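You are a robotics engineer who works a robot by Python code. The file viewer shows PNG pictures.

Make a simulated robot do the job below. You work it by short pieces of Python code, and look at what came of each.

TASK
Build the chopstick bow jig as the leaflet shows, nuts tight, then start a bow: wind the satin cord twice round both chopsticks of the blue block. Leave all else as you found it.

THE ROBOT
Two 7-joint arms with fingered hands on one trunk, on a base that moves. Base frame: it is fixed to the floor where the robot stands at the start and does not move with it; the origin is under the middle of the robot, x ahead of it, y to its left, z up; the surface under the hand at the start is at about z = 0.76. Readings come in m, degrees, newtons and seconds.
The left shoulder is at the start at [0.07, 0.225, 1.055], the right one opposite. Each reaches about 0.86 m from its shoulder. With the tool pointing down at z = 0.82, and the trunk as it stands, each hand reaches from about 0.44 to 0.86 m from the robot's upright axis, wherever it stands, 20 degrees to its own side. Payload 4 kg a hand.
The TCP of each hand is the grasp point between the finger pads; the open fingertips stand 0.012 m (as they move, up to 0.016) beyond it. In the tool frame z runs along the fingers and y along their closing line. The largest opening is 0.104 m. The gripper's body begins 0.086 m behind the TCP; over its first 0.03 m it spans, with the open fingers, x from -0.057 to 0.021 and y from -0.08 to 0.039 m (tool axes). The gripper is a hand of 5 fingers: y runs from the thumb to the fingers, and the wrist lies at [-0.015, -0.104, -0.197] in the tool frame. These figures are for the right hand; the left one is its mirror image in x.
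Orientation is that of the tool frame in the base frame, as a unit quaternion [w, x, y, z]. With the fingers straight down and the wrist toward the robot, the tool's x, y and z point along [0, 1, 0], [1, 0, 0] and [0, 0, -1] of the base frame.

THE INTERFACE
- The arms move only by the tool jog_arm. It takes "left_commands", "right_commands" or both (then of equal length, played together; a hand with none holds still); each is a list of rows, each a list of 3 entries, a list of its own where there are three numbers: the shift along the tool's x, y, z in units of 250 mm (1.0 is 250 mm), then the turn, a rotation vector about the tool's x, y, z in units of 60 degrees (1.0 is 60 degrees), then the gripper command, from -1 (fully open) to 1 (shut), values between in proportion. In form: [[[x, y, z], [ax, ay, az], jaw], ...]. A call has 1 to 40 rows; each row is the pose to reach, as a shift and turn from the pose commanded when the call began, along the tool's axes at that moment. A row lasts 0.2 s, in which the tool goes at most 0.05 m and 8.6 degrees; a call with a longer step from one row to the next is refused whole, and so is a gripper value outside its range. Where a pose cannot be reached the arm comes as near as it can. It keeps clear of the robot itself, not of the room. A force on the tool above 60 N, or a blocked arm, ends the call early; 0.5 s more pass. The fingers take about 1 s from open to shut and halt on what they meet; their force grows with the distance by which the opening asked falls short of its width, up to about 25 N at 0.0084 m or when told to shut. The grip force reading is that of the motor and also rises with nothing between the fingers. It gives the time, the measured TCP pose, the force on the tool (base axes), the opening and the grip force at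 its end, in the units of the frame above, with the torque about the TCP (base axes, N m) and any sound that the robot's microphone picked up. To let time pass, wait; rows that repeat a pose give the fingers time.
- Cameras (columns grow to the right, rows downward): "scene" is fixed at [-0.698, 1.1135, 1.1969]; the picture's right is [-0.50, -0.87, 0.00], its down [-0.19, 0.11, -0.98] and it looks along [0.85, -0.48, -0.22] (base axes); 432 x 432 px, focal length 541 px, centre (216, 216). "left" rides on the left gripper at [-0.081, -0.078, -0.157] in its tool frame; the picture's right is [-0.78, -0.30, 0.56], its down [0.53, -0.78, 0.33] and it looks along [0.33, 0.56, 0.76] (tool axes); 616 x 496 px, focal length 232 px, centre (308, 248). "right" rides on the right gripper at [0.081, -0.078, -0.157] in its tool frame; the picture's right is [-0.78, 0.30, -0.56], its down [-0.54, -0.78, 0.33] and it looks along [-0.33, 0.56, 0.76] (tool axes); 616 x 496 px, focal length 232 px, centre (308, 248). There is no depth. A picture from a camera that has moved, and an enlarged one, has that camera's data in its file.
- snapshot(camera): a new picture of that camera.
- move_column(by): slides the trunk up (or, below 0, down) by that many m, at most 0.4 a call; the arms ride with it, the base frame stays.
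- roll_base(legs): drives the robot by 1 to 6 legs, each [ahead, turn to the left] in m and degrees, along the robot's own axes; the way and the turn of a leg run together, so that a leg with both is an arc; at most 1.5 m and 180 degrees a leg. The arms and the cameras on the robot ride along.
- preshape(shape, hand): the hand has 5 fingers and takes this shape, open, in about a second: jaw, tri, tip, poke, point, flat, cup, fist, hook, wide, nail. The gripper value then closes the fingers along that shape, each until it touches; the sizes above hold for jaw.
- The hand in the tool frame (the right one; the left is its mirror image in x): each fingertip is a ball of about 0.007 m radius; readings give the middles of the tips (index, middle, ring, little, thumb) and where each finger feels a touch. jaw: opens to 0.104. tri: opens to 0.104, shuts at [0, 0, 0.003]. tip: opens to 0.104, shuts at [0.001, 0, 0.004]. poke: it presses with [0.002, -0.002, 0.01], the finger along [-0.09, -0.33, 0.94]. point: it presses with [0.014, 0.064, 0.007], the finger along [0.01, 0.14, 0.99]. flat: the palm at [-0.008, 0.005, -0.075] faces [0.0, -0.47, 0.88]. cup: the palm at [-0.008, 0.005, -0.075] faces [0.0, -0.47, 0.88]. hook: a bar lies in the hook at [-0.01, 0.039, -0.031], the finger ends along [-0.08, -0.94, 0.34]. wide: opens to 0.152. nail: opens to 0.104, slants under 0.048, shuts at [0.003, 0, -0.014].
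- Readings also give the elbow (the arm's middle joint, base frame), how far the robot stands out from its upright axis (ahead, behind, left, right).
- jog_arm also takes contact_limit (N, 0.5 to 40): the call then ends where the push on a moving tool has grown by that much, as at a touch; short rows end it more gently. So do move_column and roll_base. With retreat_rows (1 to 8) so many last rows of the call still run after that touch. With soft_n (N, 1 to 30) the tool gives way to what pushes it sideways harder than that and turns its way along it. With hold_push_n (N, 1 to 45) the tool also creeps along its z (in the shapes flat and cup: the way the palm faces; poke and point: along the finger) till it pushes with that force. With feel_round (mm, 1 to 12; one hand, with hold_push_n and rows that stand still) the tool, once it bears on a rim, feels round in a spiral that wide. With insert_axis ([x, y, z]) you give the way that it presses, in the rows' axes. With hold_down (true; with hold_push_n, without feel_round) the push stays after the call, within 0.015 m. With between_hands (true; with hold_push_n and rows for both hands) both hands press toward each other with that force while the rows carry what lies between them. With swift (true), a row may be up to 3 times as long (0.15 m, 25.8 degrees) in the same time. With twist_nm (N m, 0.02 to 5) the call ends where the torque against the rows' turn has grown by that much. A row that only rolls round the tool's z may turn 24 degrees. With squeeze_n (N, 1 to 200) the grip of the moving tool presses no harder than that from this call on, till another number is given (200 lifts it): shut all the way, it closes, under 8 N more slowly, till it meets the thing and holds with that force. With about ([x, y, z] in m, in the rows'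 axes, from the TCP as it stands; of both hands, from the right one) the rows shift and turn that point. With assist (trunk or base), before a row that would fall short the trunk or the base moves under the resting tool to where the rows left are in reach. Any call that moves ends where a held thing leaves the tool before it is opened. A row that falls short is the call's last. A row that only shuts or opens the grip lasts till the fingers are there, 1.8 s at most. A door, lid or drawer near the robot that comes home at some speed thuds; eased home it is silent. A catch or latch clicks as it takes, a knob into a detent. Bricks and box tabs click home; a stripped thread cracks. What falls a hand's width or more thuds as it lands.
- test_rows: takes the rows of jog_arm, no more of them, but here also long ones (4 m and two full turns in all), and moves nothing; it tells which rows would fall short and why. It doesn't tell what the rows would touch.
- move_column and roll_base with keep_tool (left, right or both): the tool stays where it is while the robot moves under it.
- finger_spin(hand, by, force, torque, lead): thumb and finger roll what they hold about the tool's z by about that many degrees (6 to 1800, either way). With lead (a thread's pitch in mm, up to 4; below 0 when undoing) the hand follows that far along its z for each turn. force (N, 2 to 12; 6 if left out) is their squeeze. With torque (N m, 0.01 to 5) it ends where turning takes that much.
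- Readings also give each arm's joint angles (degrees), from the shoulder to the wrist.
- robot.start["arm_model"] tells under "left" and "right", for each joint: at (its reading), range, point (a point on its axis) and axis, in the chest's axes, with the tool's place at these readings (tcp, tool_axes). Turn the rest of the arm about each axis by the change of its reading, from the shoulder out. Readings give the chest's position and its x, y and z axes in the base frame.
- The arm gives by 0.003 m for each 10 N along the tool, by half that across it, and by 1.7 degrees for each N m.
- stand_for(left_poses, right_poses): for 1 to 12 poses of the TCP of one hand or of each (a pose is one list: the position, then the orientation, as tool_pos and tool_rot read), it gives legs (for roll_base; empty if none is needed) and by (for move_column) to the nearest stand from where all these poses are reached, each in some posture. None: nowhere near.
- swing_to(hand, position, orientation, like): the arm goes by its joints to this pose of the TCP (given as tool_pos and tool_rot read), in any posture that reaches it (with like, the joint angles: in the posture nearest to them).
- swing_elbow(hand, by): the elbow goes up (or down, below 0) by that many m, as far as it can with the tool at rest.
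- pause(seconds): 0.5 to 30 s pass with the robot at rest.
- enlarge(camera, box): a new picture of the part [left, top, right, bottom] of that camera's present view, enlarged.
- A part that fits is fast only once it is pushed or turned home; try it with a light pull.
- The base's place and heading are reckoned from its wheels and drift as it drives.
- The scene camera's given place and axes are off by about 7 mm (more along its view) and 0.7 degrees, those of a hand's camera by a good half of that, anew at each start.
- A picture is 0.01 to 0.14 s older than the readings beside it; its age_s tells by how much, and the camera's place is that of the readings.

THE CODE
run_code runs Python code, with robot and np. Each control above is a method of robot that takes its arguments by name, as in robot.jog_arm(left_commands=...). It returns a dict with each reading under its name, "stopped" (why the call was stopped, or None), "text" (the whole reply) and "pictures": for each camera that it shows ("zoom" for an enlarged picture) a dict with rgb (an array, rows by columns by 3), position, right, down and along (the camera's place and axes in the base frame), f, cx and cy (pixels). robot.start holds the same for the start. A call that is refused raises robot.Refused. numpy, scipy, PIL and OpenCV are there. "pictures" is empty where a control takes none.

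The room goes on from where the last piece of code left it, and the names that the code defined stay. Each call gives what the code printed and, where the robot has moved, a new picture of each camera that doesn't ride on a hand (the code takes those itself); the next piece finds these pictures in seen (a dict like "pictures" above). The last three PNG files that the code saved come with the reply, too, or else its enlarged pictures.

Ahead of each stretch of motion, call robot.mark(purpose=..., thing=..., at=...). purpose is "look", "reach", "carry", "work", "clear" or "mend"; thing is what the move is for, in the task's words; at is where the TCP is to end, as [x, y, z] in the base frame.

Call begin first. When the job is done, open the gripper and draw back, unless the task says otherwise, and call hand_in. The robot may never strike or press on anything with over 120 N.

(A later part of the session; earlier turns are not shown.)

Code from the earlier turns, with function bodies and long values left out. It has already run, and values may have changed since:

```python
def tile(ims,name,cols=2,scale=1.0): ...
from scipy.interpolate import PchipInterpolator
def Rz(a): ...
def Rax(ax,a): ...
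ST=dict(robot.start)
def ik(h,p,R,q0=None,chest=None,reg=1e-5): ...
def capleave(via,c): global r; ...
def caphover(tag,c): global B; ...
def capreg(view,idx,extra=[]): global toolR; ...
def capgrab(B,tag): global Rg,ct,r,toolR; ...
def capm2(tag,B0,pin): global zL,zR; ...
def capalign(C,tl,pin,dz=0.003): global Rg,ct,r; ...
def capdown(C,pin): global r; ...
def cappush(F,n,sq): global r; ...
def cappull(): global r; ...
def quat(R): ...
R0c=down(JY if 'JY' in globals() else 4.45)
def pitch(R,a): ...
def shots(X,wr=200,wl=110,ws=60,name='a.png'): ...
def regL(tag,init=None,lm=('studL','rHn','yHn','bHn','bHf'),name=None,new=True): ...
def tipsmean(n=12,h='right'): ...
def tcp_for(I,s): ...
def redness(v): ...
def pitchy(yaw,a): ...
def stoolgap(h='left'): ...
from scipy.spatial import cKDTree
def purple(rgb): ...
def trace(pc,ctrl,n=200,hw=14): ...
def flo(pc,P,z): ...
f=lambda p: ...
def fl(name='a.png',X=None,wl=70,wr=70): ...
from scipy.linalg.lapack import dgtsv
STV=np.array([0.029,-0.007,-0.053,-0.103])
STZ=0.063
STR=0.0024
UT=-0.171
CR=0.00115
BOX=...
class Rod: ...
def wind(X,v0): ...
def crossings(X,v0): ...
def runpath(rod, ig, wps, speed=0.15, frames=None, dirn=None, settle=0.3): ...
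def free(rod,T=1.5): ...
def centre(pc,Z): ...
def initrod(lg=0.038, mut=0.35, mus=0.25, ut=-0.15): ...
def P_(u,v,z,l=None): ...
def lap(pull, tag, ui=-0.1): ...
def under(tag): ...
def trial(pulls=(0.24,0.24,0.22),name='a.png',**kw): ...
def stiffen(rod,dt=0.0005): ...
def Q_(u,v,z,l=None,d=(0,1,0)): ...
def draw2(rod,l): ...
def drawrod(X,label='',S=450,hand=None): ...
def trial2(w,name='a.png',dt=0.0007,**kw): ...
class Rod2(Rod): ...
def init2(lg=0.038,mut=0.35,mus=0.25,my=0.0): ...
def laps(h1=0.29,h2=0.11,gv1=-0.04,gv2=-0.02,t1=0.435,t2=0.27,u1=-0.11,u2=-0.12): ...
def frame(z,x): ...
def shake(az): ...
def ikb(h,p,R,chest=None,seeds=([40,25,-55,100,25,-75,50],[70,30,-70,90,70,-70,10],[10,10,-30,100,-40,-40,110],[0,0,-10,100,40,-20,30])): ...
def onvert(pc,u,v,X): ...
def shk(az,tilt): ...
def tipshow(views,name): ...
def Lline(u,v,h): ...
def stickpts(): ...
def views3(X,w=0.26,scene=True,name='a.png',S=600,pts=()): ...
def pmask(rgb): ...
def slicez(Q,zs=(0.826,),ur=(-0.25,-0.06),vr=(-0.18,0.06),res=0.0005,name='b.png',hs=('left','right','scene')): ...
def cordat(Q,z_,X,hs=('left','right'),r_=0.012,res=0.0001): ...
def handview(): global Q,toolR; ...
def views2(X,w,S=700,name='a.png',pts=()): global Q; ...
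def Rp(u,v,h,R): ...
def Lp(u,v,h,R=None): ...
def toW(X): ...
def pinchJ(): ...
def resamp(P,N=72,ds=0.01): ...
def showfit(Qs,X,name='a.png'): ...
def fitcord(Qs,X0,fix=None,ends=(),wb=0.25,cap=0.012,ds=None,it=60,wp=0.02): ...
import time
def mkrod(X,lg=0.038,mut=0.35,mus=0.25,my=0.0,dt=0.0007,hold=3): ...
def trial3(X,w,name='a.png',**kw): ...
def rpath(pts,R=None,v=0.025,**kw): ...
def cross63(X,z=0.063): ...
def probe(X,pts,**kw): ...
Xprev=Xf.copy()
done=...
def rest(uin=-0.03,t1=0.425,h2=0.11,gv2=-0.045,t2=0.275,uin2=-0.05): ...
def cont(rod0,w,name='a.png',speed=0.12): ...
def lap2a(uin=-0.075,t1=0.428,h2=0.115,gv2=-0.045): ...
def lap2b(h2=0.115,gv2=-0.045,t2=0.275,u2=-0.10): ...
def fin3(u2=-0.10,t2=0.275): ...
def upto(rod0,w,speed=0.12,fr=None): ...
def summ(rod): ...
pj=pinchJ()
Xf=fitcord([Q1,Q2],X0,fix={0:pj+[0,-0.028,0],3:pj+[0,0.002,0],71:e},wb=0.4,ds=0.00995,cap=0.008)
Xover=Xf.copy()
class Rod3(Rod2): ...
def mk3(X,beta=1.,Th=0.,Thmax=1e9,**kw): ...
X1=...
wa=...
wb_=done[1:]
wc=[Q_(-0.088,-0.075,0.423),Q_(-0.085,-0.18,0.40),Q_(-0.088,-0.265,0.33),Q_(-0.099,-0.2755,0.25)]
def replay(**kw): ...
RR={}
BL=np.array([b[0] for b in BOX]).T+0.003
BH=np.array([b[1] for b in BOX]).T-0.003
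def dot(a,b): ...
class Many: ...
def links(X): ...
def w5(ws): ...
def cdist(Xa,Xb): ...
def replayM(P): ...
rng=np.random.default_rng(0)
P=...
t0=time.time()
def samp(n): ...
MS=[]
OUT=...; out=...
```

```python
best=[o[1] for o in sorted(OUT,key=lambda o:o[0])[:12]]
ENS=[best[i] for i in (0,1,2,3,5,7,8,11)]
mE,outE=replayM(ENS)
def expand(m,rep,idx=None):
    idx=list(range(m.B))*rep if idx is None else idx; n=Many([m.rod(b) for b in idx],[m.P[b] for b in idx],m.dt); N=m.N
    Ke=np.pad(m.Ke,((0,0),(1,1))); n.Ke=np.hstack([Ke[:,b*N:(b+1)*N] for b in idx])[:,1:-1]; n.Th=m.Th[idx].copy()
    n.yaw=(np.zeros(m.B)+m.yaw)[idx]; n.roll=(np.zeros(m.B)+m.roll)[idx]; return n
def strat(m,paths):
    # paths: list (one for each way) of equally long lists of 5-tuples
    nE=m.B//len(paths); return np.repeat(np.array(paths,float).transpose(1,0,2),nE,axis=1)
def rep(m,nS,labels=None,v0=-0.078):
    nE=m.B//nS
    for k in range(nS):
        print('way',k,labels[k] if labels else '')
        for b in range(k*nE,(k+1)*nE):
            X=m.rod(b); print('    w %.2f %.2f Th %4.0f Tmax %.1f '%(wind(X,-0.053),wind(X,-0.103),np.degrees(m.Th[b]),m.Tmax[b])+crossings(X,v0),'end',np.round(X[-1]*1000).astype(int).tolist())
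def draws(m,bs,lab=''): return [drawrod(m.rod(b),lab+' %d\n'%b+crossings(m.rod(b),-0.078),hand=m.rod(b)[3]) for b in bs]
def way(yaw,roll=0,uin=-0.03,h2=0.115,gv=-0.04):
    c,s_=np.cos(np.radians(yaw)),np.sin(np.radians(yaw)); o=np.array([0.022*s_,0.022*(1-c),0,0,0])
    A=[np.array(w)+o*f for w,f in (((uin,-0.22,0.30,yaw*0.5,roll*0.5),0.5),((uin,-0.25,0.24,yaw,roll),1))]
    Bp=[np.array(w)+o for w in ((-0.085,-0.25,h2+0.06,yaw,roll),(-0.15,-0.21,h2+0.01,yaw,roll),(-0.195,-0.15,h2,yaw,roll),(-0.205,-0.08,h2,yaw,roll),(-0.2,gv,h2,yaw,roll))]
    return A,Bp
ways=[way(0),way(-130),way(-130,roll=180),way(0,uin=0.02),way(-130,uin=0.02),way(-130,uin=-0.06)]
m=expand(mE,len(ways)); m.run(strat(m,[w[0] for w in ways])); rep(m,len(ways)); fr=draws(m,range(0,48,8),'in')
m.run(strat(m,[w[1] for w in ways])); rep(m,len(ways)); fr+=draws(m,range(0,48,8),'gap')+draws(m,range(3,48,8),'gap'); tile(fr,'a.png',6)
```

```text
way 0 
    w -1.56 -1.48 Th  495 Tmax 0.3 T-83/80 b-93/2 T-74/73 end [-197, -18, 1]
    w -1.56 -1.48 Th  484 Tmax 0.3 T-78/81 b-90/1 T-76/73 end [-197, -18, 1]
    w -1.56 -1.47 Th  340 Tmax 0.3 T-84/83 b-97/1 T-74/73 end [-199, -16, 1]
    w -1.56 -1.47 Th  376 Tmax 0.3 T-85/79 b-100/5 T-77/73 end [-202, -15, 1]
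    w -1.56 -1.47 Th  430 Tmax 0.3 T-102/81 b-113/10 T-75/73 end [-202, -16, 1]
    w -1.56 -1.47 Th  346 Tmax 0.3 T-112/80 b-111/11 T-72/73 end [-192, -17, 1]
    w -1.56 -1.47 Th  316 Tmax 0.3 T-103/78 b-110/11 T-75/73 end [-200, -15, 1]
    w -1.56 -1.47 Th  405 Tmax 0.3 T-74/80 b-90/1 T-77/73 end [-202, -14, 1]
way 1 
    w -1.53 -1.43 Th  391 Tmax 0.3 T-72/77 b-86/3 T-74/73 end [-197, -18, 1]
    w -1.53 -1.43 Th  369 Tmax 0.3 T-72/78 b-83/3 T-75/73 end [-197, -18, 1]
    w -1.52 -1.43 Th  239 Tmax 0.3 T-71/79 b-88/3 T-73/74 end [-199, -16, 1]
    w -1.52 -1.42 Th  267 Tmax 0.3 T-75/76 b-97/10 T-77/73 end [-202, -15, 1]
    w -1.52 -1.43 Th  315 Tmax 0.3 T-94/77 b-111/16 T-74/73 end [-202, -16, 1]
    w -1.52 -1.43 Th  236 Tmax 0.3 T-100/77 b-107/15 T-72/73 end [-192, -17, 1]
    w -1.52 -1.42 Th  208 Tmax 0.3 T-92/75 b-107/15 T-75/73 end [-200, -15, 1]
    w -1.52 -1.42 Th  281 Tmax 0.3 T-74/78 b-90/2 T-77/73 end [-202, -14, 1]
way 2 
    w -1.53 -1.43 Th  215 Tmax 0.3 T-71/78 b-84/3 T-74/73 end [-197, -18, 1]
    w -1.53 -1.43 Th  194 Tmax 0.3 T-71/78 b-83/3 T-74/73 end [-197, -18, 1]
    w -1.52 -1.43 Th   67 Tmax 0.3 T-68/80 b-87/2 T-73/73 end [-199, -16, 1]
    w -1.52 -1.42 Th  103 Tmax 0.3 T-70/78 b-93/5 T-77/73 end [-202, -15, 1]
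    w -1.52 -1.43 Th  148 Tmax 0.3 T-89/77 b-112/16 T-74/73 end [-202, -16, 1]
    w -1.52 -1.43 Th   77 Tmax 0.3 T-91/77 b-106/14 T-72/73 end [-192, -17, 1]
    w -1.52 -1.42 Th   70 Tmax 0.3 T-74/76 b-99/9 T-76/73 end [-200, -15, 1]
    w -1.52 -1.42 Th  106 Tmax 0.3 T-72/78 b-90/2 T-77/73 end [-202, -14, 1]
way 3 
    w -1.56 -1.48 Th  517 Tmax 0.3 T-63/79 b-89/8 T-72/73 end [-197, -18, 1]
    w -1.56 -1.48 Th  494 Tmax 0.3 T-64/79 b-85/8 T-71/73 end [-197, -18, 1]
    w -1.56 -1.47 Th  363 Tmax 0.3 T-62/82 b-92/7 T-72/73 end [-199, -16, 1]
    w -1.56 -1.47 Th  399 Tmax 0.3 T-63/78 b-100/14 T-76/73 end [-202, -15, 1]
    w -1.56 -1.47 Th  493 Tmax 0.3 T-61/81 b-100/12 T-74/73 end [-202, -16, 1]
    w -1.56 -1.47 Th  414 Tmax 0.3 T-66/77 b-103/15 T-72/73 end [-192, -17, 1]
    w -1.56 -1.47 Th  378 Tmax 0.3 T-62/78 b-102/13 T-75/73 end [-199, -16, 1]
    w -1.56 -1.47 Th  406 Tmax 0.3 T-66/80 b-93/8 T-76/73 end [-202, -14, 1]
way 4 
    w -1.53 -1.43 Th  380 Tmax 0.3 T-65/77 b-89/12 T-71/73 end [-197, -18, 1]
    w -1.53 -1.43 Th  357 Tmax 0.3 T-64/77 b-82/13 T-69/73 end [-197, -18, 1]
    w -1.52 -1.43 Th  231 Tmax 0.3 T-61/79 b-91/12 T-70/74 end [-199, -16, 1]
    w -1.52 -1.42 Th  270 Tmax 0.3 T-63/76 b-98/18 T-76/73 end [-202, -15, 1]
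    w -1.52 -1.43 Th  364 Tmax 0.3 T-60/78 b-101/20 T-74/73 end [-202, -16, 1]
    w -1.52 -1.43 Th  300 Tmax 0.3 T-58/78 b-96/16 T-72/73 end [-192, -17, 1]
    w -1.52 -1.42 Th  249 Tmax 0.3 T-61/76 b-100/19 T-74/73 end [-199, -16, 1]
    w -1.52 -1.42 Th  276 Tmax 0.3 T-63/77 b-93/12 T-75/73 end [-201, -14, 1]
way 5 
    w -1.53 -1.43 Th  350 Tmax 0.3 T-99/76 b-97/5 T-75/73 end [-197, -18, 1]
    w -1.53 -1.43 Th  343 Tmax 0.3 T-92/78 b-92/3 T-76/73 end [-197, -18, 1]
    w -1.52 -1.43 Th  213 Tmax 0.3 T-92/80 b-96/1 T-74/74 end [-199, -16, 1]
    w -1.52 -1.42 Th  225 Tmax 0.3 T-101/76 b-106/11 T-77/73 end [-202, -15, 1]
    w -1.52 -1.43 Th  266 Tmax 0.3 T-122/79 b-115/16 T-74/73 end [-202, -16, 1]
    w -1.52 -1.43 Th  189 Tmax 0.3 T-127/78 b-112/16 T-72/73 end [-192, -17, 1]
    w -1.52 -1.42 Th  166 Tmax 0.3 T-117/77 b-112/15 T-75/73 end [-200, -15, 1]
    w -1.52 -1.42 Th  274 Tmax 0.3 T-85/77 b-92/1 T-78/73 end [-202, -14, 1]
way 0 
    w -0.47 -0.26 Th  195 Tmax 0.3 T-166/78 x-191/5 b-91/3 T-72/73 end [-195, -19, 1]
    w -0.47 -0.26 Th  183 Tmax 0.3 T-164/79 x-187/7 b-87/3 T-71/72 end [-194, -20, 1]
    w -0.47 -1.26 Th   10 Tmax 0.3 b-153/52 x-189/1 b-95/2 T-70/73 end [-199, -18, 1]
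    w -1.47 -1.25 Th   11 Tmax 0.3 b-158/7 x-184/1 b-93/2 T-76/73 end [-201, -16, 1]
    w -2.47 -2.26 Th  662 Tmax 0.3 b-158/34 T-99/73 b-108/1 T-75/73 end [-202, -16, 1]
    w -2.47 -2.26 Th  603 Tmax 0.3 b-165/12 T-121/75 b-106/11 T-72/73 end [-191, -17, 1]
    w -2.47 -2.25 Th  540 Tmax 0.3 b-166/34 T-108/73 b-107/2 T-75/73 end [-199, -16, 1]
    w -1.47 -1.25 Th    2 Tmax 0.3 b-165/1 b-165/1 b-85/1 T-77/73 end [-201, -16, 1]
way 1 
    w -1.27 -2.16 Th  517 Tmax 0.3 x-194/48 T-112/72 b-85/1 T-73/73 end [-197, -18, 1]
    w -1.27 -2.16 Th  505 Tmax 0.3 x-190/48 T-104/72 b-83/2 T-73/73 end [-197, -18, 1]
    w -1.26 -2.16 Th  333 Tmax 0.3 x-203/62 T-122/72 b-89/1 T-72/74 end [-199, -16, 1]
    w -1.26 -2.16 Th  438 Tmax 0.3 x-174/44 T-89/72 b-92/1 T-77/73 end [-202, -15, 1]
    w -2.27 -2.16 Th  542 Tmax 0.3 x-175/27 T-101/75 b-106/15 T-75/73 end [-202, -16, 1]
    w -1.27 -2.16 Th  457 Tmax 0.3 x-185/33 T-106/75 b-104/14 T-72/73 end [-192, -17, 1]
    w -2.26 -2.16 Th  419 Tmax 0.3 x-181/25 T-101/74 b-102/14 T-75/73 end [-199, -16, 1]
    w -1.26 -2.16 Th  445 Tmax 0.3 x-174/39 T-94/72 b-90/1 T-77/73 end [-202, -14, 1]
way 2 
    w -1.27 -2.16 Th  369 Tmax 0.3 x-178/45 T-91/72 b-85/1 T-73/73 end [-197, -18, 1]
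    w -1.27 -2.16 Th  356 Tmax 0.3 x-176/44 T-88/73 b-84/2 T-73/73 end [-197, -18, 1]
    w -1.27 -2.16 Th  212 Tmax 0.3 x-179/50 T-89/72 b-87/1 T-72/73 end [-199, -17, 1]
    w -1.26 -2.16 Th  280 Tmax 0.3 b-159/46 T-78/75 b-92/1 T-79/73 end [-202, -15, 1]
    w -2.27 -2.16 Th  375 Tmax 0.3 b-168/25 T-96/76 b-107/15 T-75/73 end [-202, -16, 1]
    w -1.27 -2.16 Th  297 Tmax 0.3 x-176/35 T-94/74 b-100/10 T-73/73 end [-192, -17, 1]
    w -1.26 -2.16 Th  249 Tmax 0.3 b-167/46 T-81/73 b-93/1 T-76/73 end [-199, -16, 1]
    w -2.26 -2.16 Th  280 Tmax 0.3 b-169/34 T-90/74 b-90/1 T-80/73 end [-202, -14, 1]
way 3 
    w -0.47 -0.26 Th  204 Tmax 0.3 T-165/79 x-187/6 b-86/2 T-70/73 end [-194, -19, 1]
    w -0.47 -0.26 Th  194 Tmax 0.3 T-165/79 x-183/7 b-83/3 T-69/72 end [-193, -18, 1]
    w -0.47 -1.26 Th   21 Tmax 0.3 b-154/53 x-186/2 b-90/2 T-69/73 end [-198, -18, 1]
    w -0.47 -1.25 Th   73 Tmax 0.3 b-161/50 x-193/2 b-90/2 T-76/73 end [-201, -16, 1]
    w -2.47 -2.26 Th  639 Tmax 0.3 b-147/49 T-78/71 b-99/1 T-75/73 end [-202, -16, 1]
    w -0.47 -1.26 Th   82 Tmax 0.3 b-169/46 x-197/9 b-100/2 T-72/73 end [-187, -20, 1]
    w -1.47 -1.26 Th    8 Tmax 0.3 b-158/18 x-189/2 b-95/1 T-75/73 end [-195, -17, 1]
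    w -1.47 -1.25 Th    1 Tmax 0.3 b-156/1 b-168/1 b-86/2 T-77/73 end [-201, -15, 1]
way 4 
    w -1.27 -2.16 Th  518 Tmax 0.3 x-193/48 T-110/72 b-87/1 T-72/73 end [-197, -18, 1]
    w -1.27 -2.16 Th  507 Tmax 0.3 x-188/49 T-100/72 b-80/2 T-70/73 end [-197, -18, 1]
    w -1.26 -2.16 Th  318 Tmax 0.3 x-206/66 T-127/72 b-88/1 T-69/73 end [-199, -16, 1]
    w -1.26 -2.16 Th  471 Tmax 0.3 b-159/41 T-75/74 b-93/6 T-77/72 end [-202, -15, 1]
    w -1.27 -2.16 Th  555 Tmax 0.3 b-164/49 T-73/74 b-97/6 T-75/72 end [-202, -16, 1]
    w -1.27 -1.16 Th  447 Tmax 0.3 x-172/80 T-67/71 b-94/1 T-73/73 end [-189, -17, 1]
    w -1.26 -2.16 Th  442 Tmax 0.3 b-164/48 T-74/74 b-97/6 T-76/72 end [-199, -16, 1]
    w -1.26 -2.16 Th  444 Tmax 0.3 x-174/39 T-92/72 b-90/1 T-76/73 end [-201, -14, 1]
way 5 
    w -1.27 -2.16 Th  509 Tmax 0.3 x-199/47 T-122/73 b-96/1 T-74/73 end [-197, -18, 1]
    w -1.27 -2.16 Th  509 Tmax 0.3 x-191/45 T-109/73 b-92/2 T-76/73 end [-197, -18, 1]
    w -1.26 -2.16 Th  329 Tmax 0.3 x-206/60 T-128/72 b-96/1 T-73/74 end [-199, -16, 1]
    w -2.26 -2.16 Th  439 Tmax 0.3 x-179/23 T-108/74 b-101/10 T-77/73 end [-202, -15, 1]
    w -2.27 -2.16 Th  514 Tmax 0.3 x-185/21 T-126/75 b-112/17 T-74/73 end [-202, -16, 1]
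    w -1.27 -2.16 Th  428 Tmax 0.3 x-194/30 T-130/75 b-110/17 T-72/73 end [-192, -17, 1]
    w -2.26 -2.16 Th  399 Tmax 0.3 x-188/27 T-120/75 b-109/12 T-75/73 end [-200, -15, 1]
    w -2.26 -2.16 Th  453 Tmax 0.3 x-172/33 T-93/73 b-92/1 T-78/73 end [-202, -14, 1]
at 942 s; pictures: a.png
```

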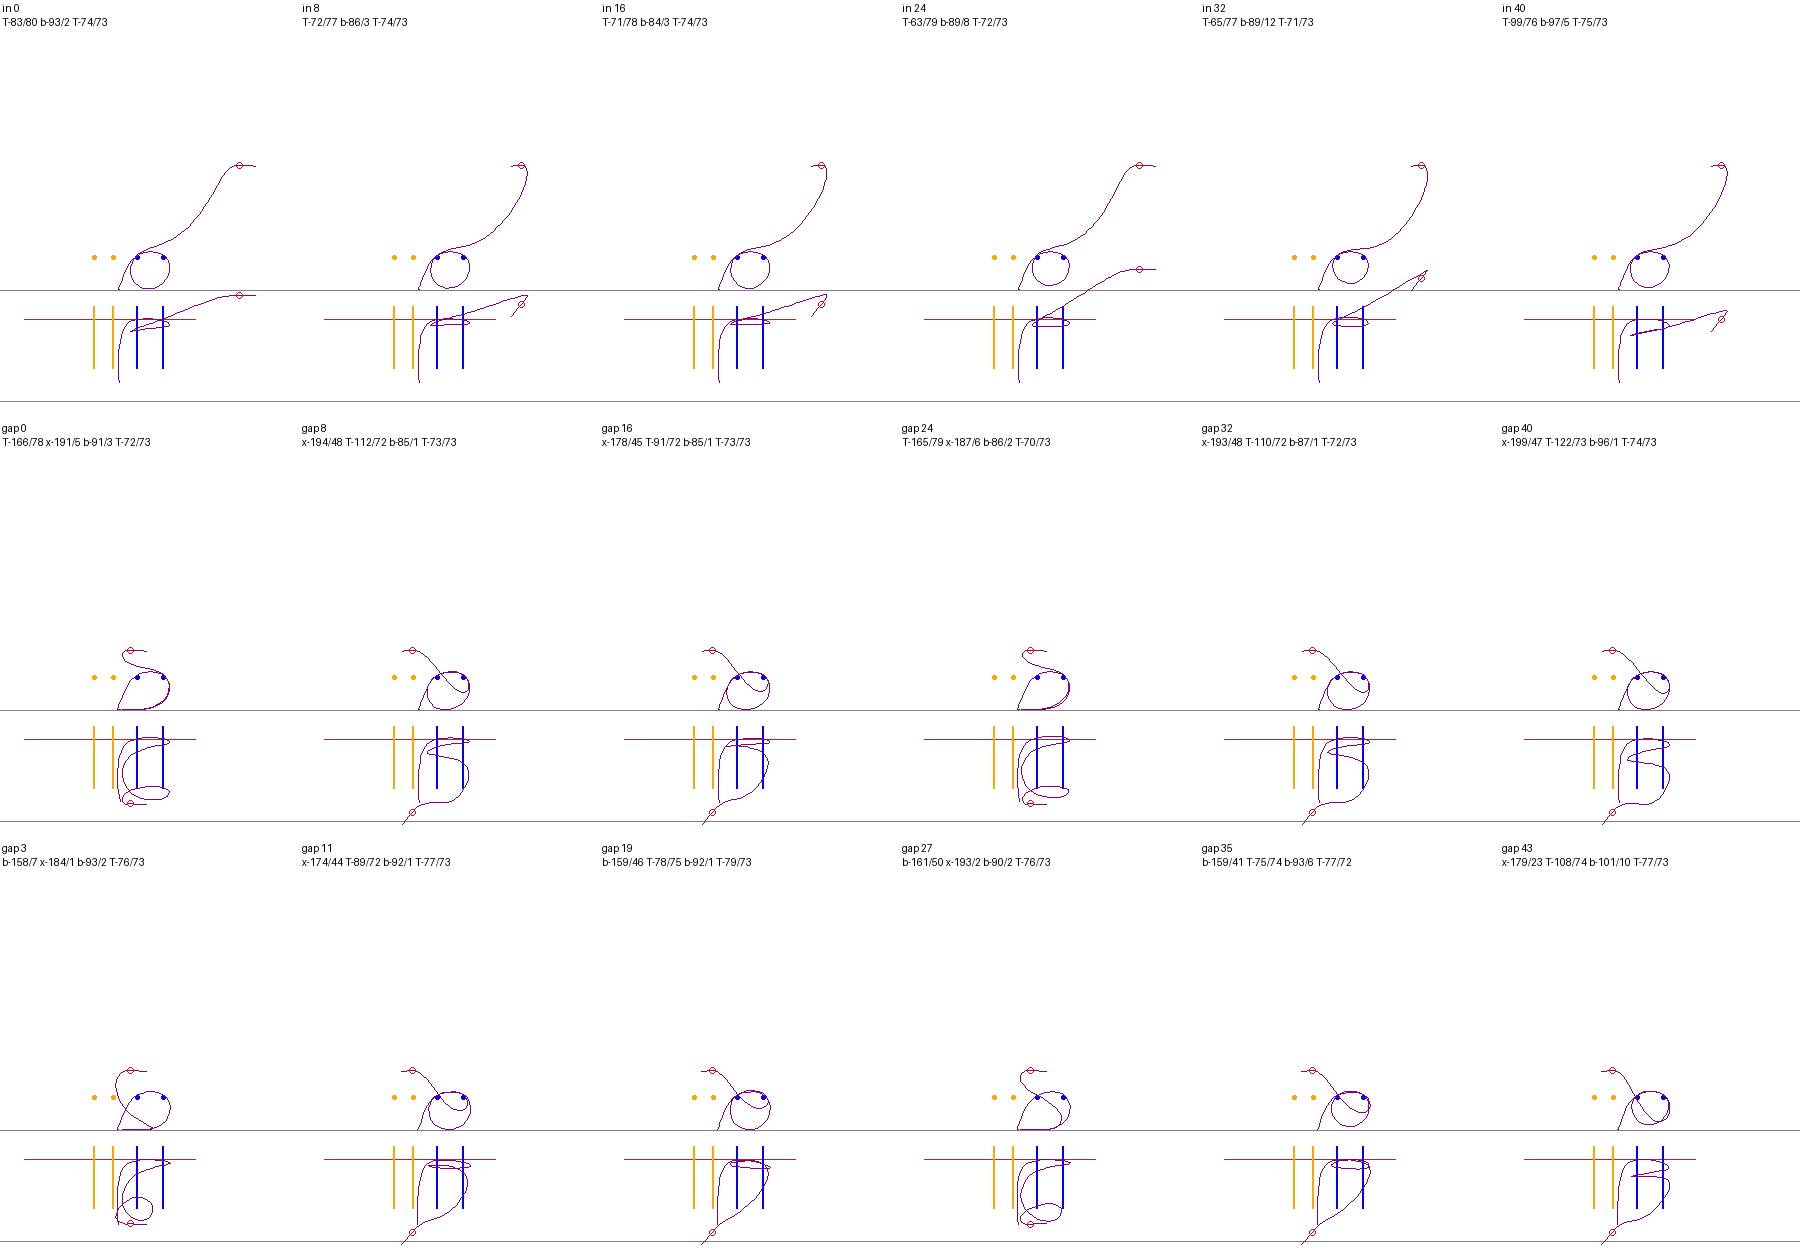

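```python
def Rh(yaw,roll=0,tilt=0):
    R=Rz(yaw)@R0c; R=Rax(np.cross([0,0,1.],R[:,0]),tilt)@R; return Rax(R[:,0],roll)@R
print(np.round(Rh(-130,30,20),2), ST['right_joint angles'], ST['chest position'])
def follow(poses,q=None,chest=None):
    q=np.array(ST['right_joint angles'] if q is None else q,float); o=[]
    for p,R in poses:
        q,er,mg=ik('right',p,R,q0=q,chest=chest,reg=1e-4); o.append((q.copy(),er,mg))
    return o
for P_ in ((-0.03,-0.25,0.26),(-0.2,-0.13,0.10),(-0.21,-0.01,0.10),(-0.11,-0.02,0.25)):
    print(P_)
    for roll,tilt in ((0,0),(30,0),(60,0),(0,25),(30,25),(-20,0)):
        ys=np.arange(0,-200,-10); o=follow([(Rp(*P_,Rh(y,roll*min(1,-y/90),tilt*min(1,-y/90))),Rh(y,roll*min(1,-y/90),tilt*min(1,-y/90))) for y in ys])
        ok=[k for k,(q,er,mg) in enumerate(o) if er<0.002 and mg>4]; k=0
        while k+1 in ok: k+=1
        print('   roll',roll,'tilt',tilt,'max yaw',ys[k],'twist',-ys[k]+roll,np.round(o[k][0]))
```

```text
[[ 0.76 -0.64  0.05]
 [-0.55 -0.61  0.58]
 [-0.34 -0.47 -0.81]] [76.3, 55.0, -74.2, 93.9, 61.2, -64.2, 37.1] [-0.0882, -0.0005, 1.217]
(-0.03, -0.25, 0.26)
   roll 0 tilt 0 max yaw -70 twist 70 [  64.   10.  -31.   62.   -4. -110.   73.]
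   roll 30 tilt 0 max yaw -80 twist 110 [  73.   13.  -28.   45.   22. -110.   82.]
   roll 60 tilt 0 max yaw -140 twist 200 [ 62.  33. -37.  71.  63. -91. 156.]
   roll 0 tilt 25 max yaw -70 twist 70 [  76.   -1.  -27.   30.  -16. -108.   62.]
   roll 30 tilt 25 max yaw -60 twist 90 [  85.   -0.  -17.   13.   -7. -102.   53.]
   roll -20 tilt 0 max yaw -80 twist 60 [  61.    1.  -28.   56.  -32. -110.   78.]
(-0.2, -0.13, 0.1)
   roll 0 tilt 0 max yaw -40 twist 40 [  29.   21.  -46.  108.   -1. -106.   76.]
   roll 30 tilt 0 max yaw -120 twist 150 [  48.   29.  -56.   95.   53. -108.  166.]
   roll 60 tilt 0 max yaw -120 twist 180 [ 37.  45. -51. 105.  63. -73. 160.]
   roll 0 tilt 25 max yaw -30 twist 30 [  32.   22.  -48.  106.   -0. -106.   65.]
   roll 30 tilt 25 max yaw -30 twist 60 [  41.   26.  -54.  102.   19. -107.   72.]
   roll -20 tilt 0 max yaw -60 twist 40 [  21.    4.  -38.  100.  -38. -110.   76.]
(-0.21, -0.01, 0.1)
   roll 0 tilt 0 max yaw -30 twist 30 [  30.    7.  -52.  103.   -9. -107.   72.]
   roll 30 tilt 0 max yaw -40 twist 70 [  41.   11.  -58.   97.   17. -111.   90.]
   roll 60 tilt 0 max yaw -110 twist 170 [ 42.  31. -58. 103.  58. -78. 162.]
   roll 0 tilt 25 max yaw -20 twist 20 [  32.    9.  -55.  103.   -5. -105.   63.]
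   roll 30 tilt 25 max yaw -20 twist 50 [  39.   11.  -58.  100.    8. -107.   69.]
   roll -20 tilt 0 max yaw -50 twist 30 [  22.   -7.  -47.   94.  -40. -110.   77.]
(-0.11, -0.02, 0.25)
   roll 0 tilt 0 max yaw -20 twist 20 [  62.   12.  -57.   93.   23. -105.   68.]
   roll 30 tilt 0 max yaw -30 twist 60 [  67.   10.  -58.   84.   34. -109.   77.]
   roll 60 tilt 0 max yaw -110 twist 170 [ 66.  26. -58.  87.  75. -87. 158.]
   roll 0 tilt 25 max yaw -20 twist 20 [  62.    9.  -56.   90.   19. -109.   64.]
   roll 30 tilt 25 max yaw -20 twist 50 [  67.    9.  -59.   85.   30. -109.   66.]
   roll -20 tilt 0 max yaw -20 twist 0 [  58.   11.  -55.   96.   15. -106.   66.]
at 942 s; pictures: none, as the robot has not moved
```

```python
def maxtw(P_,roll,tilt,chest=None):
    q=np.array(ST['right_joint angles'],float); bestq=None
    for y in np.arange(-40,-260,-10):
        R=Rh(y,roll,tilt); c=[ik('right',Rp(*P_,R),R,q0=s_,chest=chest,reg=1e-4) for s_ in ([q] if bestq is None else [bestq[1]])+[np.array([70,35,-70,90,90,-60,130.])]]
        c=[o for o in c if o[1]<0.002 and o[2]>6]
        if c: bestq=(y,max(c,key=lambda o:o[2])[0])
        elif bestq is not None: break
    return bestq
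for dz in (0,0.2):
    ch=np.array(ST['chest position'])+[0,0,dz]
    for P_ in ((-0.21,-0.01,0.10),(-0.11,-0.02,0.25)):
        print(dz,P_)
        for roll,tilt in ((0,0),(30,0),(60,0),(90,0),(30,25),(60,25),(90,25),(60,50)):
            b=maxtw(P_,roll,tilt,ch); print('   roll',roll,'tilt',tilt,None if b is None else (b[0],'twist',-b[0]+roll,np.round(b[1])))
```

```text
0 (-0.21, -0.01, 0.1)
   roll 0 tilt 0 (np.int64(-250), 'twist', np.int64(250), array([ 54.,  21., -62.,  77.,  89., -80., -71.]))
   roll 30 tilt 0 (np.int64(-80), 'twist', np.int64(110), array([  50.,   16.,  -63.,   92.,   47., -108.,  136.]))
   roll 60 tilt 0 (np.int64(-110), 'twist', np.int64(170), array([ 42.,  31., -58., 103.,  58., -78., 162.]))
   roll 90 tilt 0 (np.int64(-120), 'twist', np.int64(210), array([ 21.,  36., -48., 106.,  60., -43., 154.]))
   roll 30 tilt 25 (np.int64(-250), 'twist', np.int64(280), array([ 57.,  26., -79., 104.,  46., -71., -40.]))
   roll 60 tilt 25 (np.int64(-110), 'twist', np.int64(170), array([ 51.,  29., -64.,  85.,  89., -81., 157.]))
   roll 90 tilt 25 (np.int64(-120), 'twist', np.int64(210), array([ 32.,  39., -56.,  98.,  92., -45., 154.]))
   roll 60 tilt 50 (np.int64(-120), 'twist', np.int64(180), array([ 50.,  26., -60.,  70., 107., -87., 159.]))
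0 (-0.11, -0.02, 0.25)
   roll 0 tilt 0 (np.int64(-250), 'twist', np.int64(250), array([  72.,    8.,  -47.,   50.,   86., -100.,  -77.]))
   roll 30 tilt 0 (np.int64(-40), 'twist', np.int64(70), array([  73.,   10.,  -58.,   69.,   55., -109.,   83.]))
   roll 60 tilt 0 (np.int64(-110), 'twist', np.int64(170), array([ 66.,  26., -58.,  87.,  75., -87., 158.]))
   roll 90 tilt 0 (np.int64(-120), 'twist', np.int64(210), array([ 48.,  35., -50.,  99.,  75., -56., 160.]))
   roll 30 tilt 25 (np.int64(-250), 'twist', np.int64(280), array([ 75.,  20., -70.,  88.,  65., -80., -53.]))
   roll 60 tilt 25 (np.int64(-120), 'twist', np.int64(180), array([ 69.,  22., -57.,  72.,  94., -92., 165.]))
   roll 90 tilt 25 (np.int64(-120), 'twist', np.int64(210), array([ 53.,  34., -52.,  89.,  99., -60., 162.]))
   roll 60 tilt 50 (np.int64(-120), 'twist', np.int64(180), array([  67.,   12.,  -44.,   47.,  100., -108.,  162.]))
0.2 (-0.21, -0.01, 0.1)
   roll 0 tilt 0 (np.int64(-80), 'twist', np.int64(80), array([ 28., -15., -41.,  44., -25., -93., 120.]))
   roll 30 tilt 0 (np.int64(-130), 'twist', np.int64(160), array([ 27.,  -3., -39.,  60.,  12., -90., 161.]))
   roll 60 tilt 0 (np.int64(-130), 'twist', np.int64(190), array([ 15.,  12., -41.,  77.,  27., -60., 158.]))
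   roll 90 tilt 0 (np.int64(-160), 'twist', np.int64(250), array([ -8., -15.,  -4.,  75.,  22., -21., 133.]))
   roll 30 tilt 25 (np.int64(-140), 'twist', np.int64(170), array([ 36.,  -2., -35.,  42.,  40., -91., 156.]))
   roll 60 tilt 25 (np.int64(-140), 'twist', np.int64(200), array([ 24.,  17., -48.,  68.,  62., -59., 162.]))
   roll 90 tilt 25 (np.int64(-210), 'twist', np.int64(300), array([ -1., -16., -24.,  61., 100.,  36., 114.]))
   roll 60 tilt 50 (np.int64(-160), 'twist', np.int64(220), array([ 22.,  18., -45.,  61.,  91., -51., 161.]))
0.2 (-0.11, -0.02, 0.25)
   roll 0 tilt 0 (np.int64(-80), 'twist', np.int64(80), array([  46.,  -16.,  -38.,   45.,  -17., -105.,  109.]))
   roll 30 tilt 0 (np.int64(-130), 'twist', np.int64(160), array([  47.,   -4.,  -38.,   56.,   22., -104.,  159.]))
   roll 60 tilt 0 (np.int64(-130), 'twist', np.int64(190), array([ 38.,  16., -46.,  80.,  42., -75., 165.]))
   roll 90 tilt 0 (np.int64(-140), 'twist', np.int64(230), array([ 18.,  16., -34.,  87.,  39., -42., 160.]))
   roll 30 tilt 25 (np.int64(-140), 'twist', np.int64(170), array([  57.,   -8.,  -20.,   30.,   32., -104.,  153.]))
   roll 60 tilt 25 (np.int64(-130), 'twist', np.int64(190), array([ 47.,  16., -49.,  62.,  74., -78., 158.]))
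   roll 90 tilt 25 (np.int64(-140), 'twist', np.int64(230), array([ 28.,  24., -45.,  80.,  74., -39., 163.]))
   roll 60 tilt 50 (np.int64(-140), 'twist', np.int64(200), array([ 46.,  11., -36.,  45.,  86., -85., 156.]))
at 942 s; pictures: none, as the robot has not moved
```

```python
def way2(yaw=-105,roll=60,uin=-0.05,h2=0.10,gv=-0.015,ug=-0.215,hin=0.26):
    A=[(uin-0.01,-0.24,hin+0.03,yaw*0.5,roll*0.5),(uin,-0.25,hin,yaw,roll)]
    Bp=[w+(yaw,roll) for w in ((-0.105,-0.24,h2+0.07),(-0.17,-0.20,h2+0.02),(ug,-0.14,h2),(ug-0.005,-0.07,h2),(ug,gv,h2))]
    C=[w+(yaw,roll) for w in ((-0.185,gv,max(h2+0.01,0.11)),(-0.15,-0.02,0.16),(-0.125,-0.03,0.235))]
    return A,Bp,C
def rep2(m,nS,labels=None):
    nE=m.B//nS
    for k in range(nS):
        print('way',k,labels[k] if labels else '')
        for b in range(k*nE,(k+1)*nE):
            X=m.rod(b); print('    w %.2f %.2f y %.2f Th %4.0f Tm %.1f '%(wind(X,-0.053),wind(X,-0.103),wind(X,-0.007),np.degrees(m.Th[b]),m.Tmax[b]),np.round(cross63(X)[:2]*1000).astype(int).tolist(),crossings(X,-0.078))
kws=[dict(),dict(h2=0.08),dict(h2=0.08,gv=0.005),dict(h2=0.12,gv=0.005),dict(yaw=-115,roll=90,h2=0.10,gv=0.0),dict(h2=0.09,ug=-0.2,gv=-0.005,uin=-0.04)]
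ways=[way2(**k) for k in kws]
m=expand(mE,len(ways)); m.run(strat(m,[w[0] for w in ways])); fr=draws(m,range(0,48,8),'in'); mIn=expand(m,1)
m.run(strat(m,[w[1] for w in ways])); rep2(m,len(ways),kws); fr+=draws(m,range(0,48,8),'gap'); mGap=expand(m,1)
m.run(strat(m,[w[2] for w in ways])); rep2(m,len(ways),kws); fr+=draws(m,range(0,48,8),'taut'); tile(fr,'a.png',6)
```

```text
5/74 b-91/7 T-78/74
way 1 {'h2': 0.08}
    w -2.22 -2.12 y 0.47 Th  511 Tm 0.3  [-187, -38] x-181/23 T-106/74 b-97/13 T-74/73
    w -2.22 -2.13 y 0.47 Th  505 Tm 0.3  [-186, -37] x-176/21 T-99/74 b-93/13 T-75/73
    w -2.21 -2.12 y 0.47 Th  378 Tm 0.3  [-186, -37] b-169/19 T-96/73 b-97/1 T-74/74
    w -2.21 -2.12 y 0.48 Th  418 Tm 0.3  [-187, -35] x-174/16 T-100/74 b-107/19 T-76/73
    w -2.22 -2.12 y 0.47 Th  462 Tm 0.3  [-187, -37] x-180/23 T-122/76 b-114/25 T-73/74
    w -2.22 -2.12 y 0.48 Th  372 Tm 0.3  [-187, -41] x-184/30 T-127/75 b-112/25 T-71/73
    w -2.21 -2.12 y 0.48 Th  353 Tm 0.3  [-187, -37] x-181/24 T-117/76 b-113/25 T-74/73
    w -2.21 -2.12 y 0.48 Th  449 Tm 0.3  [-188, -31] b-155/5 T-91/74 b-83/2 T-76/74
way 2 {'h2': 0.08, 'gv': 0.005}
    w -2.20 -2.12 y 0.62 Th  529 Tm 0.3  [-187, -17] x-172/6 T-108/74 b-95/13 T-74/73
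    w -2.21 -2.12 y 0.62 Th  519 Tm 0.3  [-186, -16] b-168/6 T-102/74 b-91/13 T-75/73
    w -2.20 -2.12 y 0.62 Th  379 Tm 0.3  [-186, -18] b-164/15 T-100/74 b-97/1 T-74/74
    w -2.20 -2.12 y 0.63 Th  432 Tm 0.3  [-187, -14] b-164/4 T-102/75 b-105/19 T-76/74
    w -2.20 -2.12 y 0.62 Th  480 Tm 0.3  [-186, -16] x-175/10 T-123/76 b-113/25 T-73/74
    w -2.20 -2.12 y 0.62 Th  393 Tm 0.3  [-186, -19] x-182/14 T-129/75 b-111/25 T-71/73
    w -2.20 -2.12 y 0.63 Th  372 Tm 0.3  [-187, -16] x-177/9 T-118/76 b-112/24 T-74/73
    w -2.19 -2.12 y 0.64 Th  451 Tm 0.3  [-187, -12] b-148/7 T-92/74 b-81/3 T-76/74
way 3 {'h2': 0.12, 'gv': 0.005}
    w -2.28 -2.17 y 0.53 Th  512 Tm 0.3  [-186, -37] x-175/18 T-118/74 b-98/10 T-74/73
    w -2.28 -2.17 y 0.53 Th  501 Tm 0.3  [-184, -34] x-171/15 T-114/74 b-94/12 T-75/73
    w -1.28 -1.17 y 0.53 Th  -76 Tm 0.3  [-193, -52] b-95/2 T-74/73
    w -2.27 -2.17 y 0.54 Th  425 Tm 0.3  [-182, -28] b-158/8 T-105/75 b-104/19 T-76/74
    w -2.28 -2.17 y 0.53 Th  494 Tm 0.3  [-183, -25] b-165/2 T-128/75 b-111/26 T-73/74
    w -2.28 -2.17 y 0.53 Th  403 Tm 0.3  [-186, -34] x-179/7 T-131/75 b-110/26 T-71/73
    w -2.27 -2.17 y 0.53 Th  380 Tm 0.3  [-184, -30] b-166/3 T-122/76 b-111/25 T-74/74
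    w -2.27 -2.17 y 0.54 Th  442 Tm 0.3  [-182, -26] b-155/9 T-97/74 b-91/15 T-77/74
way 4 {'yaw': -115, 'roll': 90, 'h2': 0.1, 'gv': 0.0}
    w -2.25 -2.15 y 0.55 Th  493 Tm 0.3  [-186, -35] x-173/9 T-101/74 b-93/16 T-74/74
    w -2.25 -2.15 y 0.55 Th  481 Tm 0.3  [-185, -33] b-170/9 T-97/74 b-88/17 T-75/73
    w -2.24 -2.15 y 0.56 Th  318 Tm 0.3  [-186, -46] x-176/35 T-99/73 b-95/1 T-74/74
    w -2.24 -2.14 y 0.56 Th  396 Tm 0.3  [-185, -31] b-160/4 T-99/75 b-104/19 T-76/74
    w -2.24 -2.15 y 0.56 Th  433 Tm 0.3  [-188, -35] x-184/14 T-126/76 b-112/26 T-73/74
    w -2.24 -2.15 y 0.56 Th  352 Tm 0.3  [-188, -40] x-189/20 T-127/75 b-110/25 T-71/73
    w -2.24 -2.14 y 0.56 Th  340 Tm 0.3  [-187, -36] x-177/12 T-115/76 b-113/25 T-74/73
    w -2.24 -2.14 y 0.57 Th  414 Tm 0.3  [-185, -28] b-154/2 T-92/74 b-90/15 T-77/74
way 5 {'h2': 0.09, 'ug': -0.2, 'gv': -0.005, 'uin': -0.04}
    w -2.23 -2.14 y 0.53 Th  546 Tm 0.3  [-171, -33] b-161/11 T-97/74 b-93/12 T-74/73
    w -2.24 -2.14 y 0.53 Th  532 Tm 0.3  [-170, -32] b-159/11 T-94/74 b-89/12 T-75/73
    w -2.23 -2.14 y 0.54 Th  376 Tm 0.3  [-171, -38] b-164/24 T-101/73 b-94/1 T-74/74
    w -2.23 -2.13 y 0.54 Th  441 Tm 0.3  [-171, -31] b-159/10 T-92/74 b-103/19 T-76/74
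    w -2.23 -2.14 y 0.53 Th  494 Tm 0.3  [-170, -32] b-166/16 T-115/76 b-114/25 T-73/74
    w -2.23 -2.14 y 0.53 Th  395 Tm 0.3  [-172, -39] x-176/25 T-120/75 b-109/24 T-72/73
    w -2.23 -2.13 y 0.54 Th  391 Tm 0.3  [-171, -34] b-166/16 T-106/76 b-113/24 T-74/73
    w -1.22 -1.13 y 0.54 Th  370 Tm 0.3  [-150, -111] T-161/73 T-77/74 b-94/1 T-79/72
way 0 {}
    w -2.39 -2.28 y 0.46 Th  576 Tm 0.5  [-127, -49] b-128/50 T-93/75 b-90/20 T-73/74
    w -2.39 -2.28 y 0.46 Th  565 Tm 0.5  [-122, -49] b-121/49 T-88/76 b-80/21 T-71/74
    w -1.39 -2.28 y 0.46 Th  357 Tm 0.5  [-108, -97] T-116/102 T-71/72 b-83/5 T-68/74
    w -2.38 -2.28 y 0.47 Th  473 Tm 0.5  [-122, -49] b-121/50 T-89/76 b-101/23 T-76/74
    w -2.39 -2.28 y 0.46 Th  576 Tm 0.4  [-129, -49] b-128/45 T-124/79 b-112/26 T-73/74
    w -1.39 -2.28 y 0.46 Th  351 Tm 0.3  [-167, -96] x-172/80 T-120/73 b-103/20 T-71/73
    w -2.38 -2.28 y 0.46 Th  443 Tm 0.4  [-131, -49] b-130/47 T-113/79 b-111/26 T-74/74
    w -2.38 -2.28 y 0.47 Th  493 Tm 0.5  [-114, -49] b-112/49 T-78/75 b-88/20 T-76/74
way 1 {'h2': 0.08}
    w -2.39 -2.28 y 0.46 Th  585 Tm 0.5  [-122, -49] b-122/51 T-86/75 b-86/20 T-73/74
    w -2.39 -2.28 y 0.46 Th  574 Tm 0.5  [-117, -49] b-115/50 T-81/76 b-77/20 T-71/74
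    w -2.39 -2.28 y 0.46 Th  432 Tm 0.5  [-115, -49] b-111/51 T-74/75 b-79/20 T-68/74
    w -2.38 -2.28 y 0.47 Th  476 Tm 0.6  [-120, -49] b-118/50 T-86/76 b-100/23 T-76/74
    w -2.39 -2.28 y 0.46 Th  582 Tm 0.5  [-126, -49] b-123/46 T-119/80 b-112/26 T-73/74
    w -1.39 -2.28 y 0.46 Th  350 Tm 0.3  [-162, -97] T-168/88 T-114/74 b-100/19 T-71/73
    w -2.38 -2.28 y 0.46 Th  445 Tm 0.4  [-130, -49] b-128/48 T-110/78 b-111/24 T-74/74
    w -2.38 -2.28 y 0.47 Th  495 Tm 0.5  [-111, -49] b-108/50 T-76/76 b-84/20 T-73/74
way 2 {'h2': 0.08, 'gv': 0.005}
    w -2.39 -2.28 y 0.46 Th  581 Tm 0.5  [-125, -49] b-125/50 T-89/75 b-88/20 T-73/74
    w -2.39 -2.28 y 0.46 Th  570 Tm 0.5  [-120, -49] b-119/50 T-85/76 b-79/21 T-71/74
    w -2.39 -2.28 y 0.46 Th  431 Tm 0.5  [-116, -49] b-113/51 T-76/75 b-79/20 T-69/74
    w -2.38 -2.28 y 0.47 Th  475 Tm 0.5  [-121, -49] b-120/50 T-88/76 b-101/23 T-76/74
    w -2.39 -2.28 y 0.46 Th  579 Tm 0.4  [-127, -49] b-125/46 T-121/80 b-112/26 T-73/74
    w -2.39 -2.28 y 0.46 Th  510 Tm 0.4  [-129, -49] b-127/44 T-126/83 b-112/29 T-71/73
    w -2.38 -2.28 y 0.46 Th  441 Tm 0.4  [-132, -49] b-130/48 T-112/78 b-111/25 T-74/74
    w -2.38 -2.28 y 0.47 Th  493 Tm 0.5  [-112, -49] b-110/50 T-76/75 b-84/20 T-73/74
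way 3 {'h2': 0.12, 'gv': 0.005}
    w -2.39 -2.28 y 0.46 Th  573 Tm 0.6  [-128, -48] b-130/50 T-95/75 b-89/21 T-72/74
    w -2.39 -2.28 y 0.46 Th  559 Tm 0.5  [-125, -49] b-126/49 T-93/76 b-84/21 T-72/74
    w -1.39 -1.28 y 0.46 Th   68 Tm 0.3  [-169, -26] b-95/2 T-74/73
    w -2.38 -2.28 y 0.47 Th  467 Tm 0.4  [-126, -49] b-125/49 T-94/76 b-102/24 T-76/74
    w -2.39 -2.28 y 0.46 Th  571 Tm 0.4  [-129, -49] b-131/44 T-127/77 b-111/27 T-73/74
    w -2.39 -2.28 y 0.46 Th  502 Tm 0.4  [-131, -49] b-132/42 T-131/82 b-112/30 T-71/73
    w -2.38 -2.28 y 0.46 Th  433 Tm 0.4  [-135, -49] b-135/46 T-116/78 b-111/27 T-74/74
    w -2.38 -2.28 y 0.47 Th  479 Tm 0.4  [-123, -49] b-123/49 T-88/75 b-88/20 T-77/74
way 4 {'yaw': -115, 'roll': 90, 'h2': 0.1, 'gv': 0.0}
    w -2.38 -2.28 y 0.46 Th  540 Tm 0.5  [-126, -49] b-125/50 T-90/75 b-88/20 T-73/74
    w -2.39 -2.28 y 0.46 Th  531 Tm 0.4  [-122, -49] b-119/48 T-87/76 b-83/21 T-73/74
    w -2.38 -2.27 y 0.46 Th  393 Tm 0.5  [-115, -49] b-112/50 T-75/75 b-79/20 T-69/74
    w -2.38 -2.27 y 0.47 Th  436 Tm 0.5  [-121, -49] b-120/50 T-87/76 b-101/24 T-76/74
    w -2.38 -2.27 y 0.47 Th  535 Tm 0.4  [-128, -49] b-128/44 T-124/78 b-111/27 T-73/74
    w -2.38 -2.28 y 0.47 Th  464 Tm 0.4  [-130, -49] b-129/43 T-125/82 b-111/29 T-71/73
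    w -2.38 -2.27 y 0.47 Th  404 Tm 0.4  [-130, -49] b-128/47 T-110/78 b-111/25 T-74/73
    w -2.38 -2.27 y 0.47 Th  447 Tm 0.5  [-120, -49] b-119/49 T-83/75 b-87/20 T-77/74
way 5 {'h2': 0.09, 'ug': -0.2, 'gv': -0.005, 'uin': -0.04}
    w -2.39 -2.28 y 0.46 Th  593 Tm 0.5  [-118, -49] b-116/51 T-79/75 b-83/20 T-73/74
    w -2.39 -2.28 y 0.46 Th  577 Tm 0.6  [-114, -49] b-113/50 T-79/76 b-78/20 T-71/74
    w -2.39 -2.28 y 0.46 Th  431 Tm 0.5  [-115, -49] b-112/51 T-74/75 b-79/20 T-68/74
    w -2.38 -2.28 y 0.47 Th  479 Tm 0.6  [-118, -49] b-115/50 T-83/76 b-99/23 T-76/74
    w -2.39 -2.28 y 0.46 Th  587 Tm 0.5  [-122, -49] b-117/46 T-111/80 b-112/26 T-73/74
    w -2.39 -2.28 y 0.46 Th  508 Tm 0.4  [-127, -49] b-124/44 T-116/82 b-109/28 T-71/73
    w -2.38 -2.28 y 0.46 Th  447 Tm 0.4  [-125, -49] b-122/49 T-95/77 b-107/24 T-74/74
    w -1.38 -1.28 y 0.46 Th  280 Tm 0.3  [-79, -11] b-106/1 T-77/73
at 942 s; pictures: a.png
```

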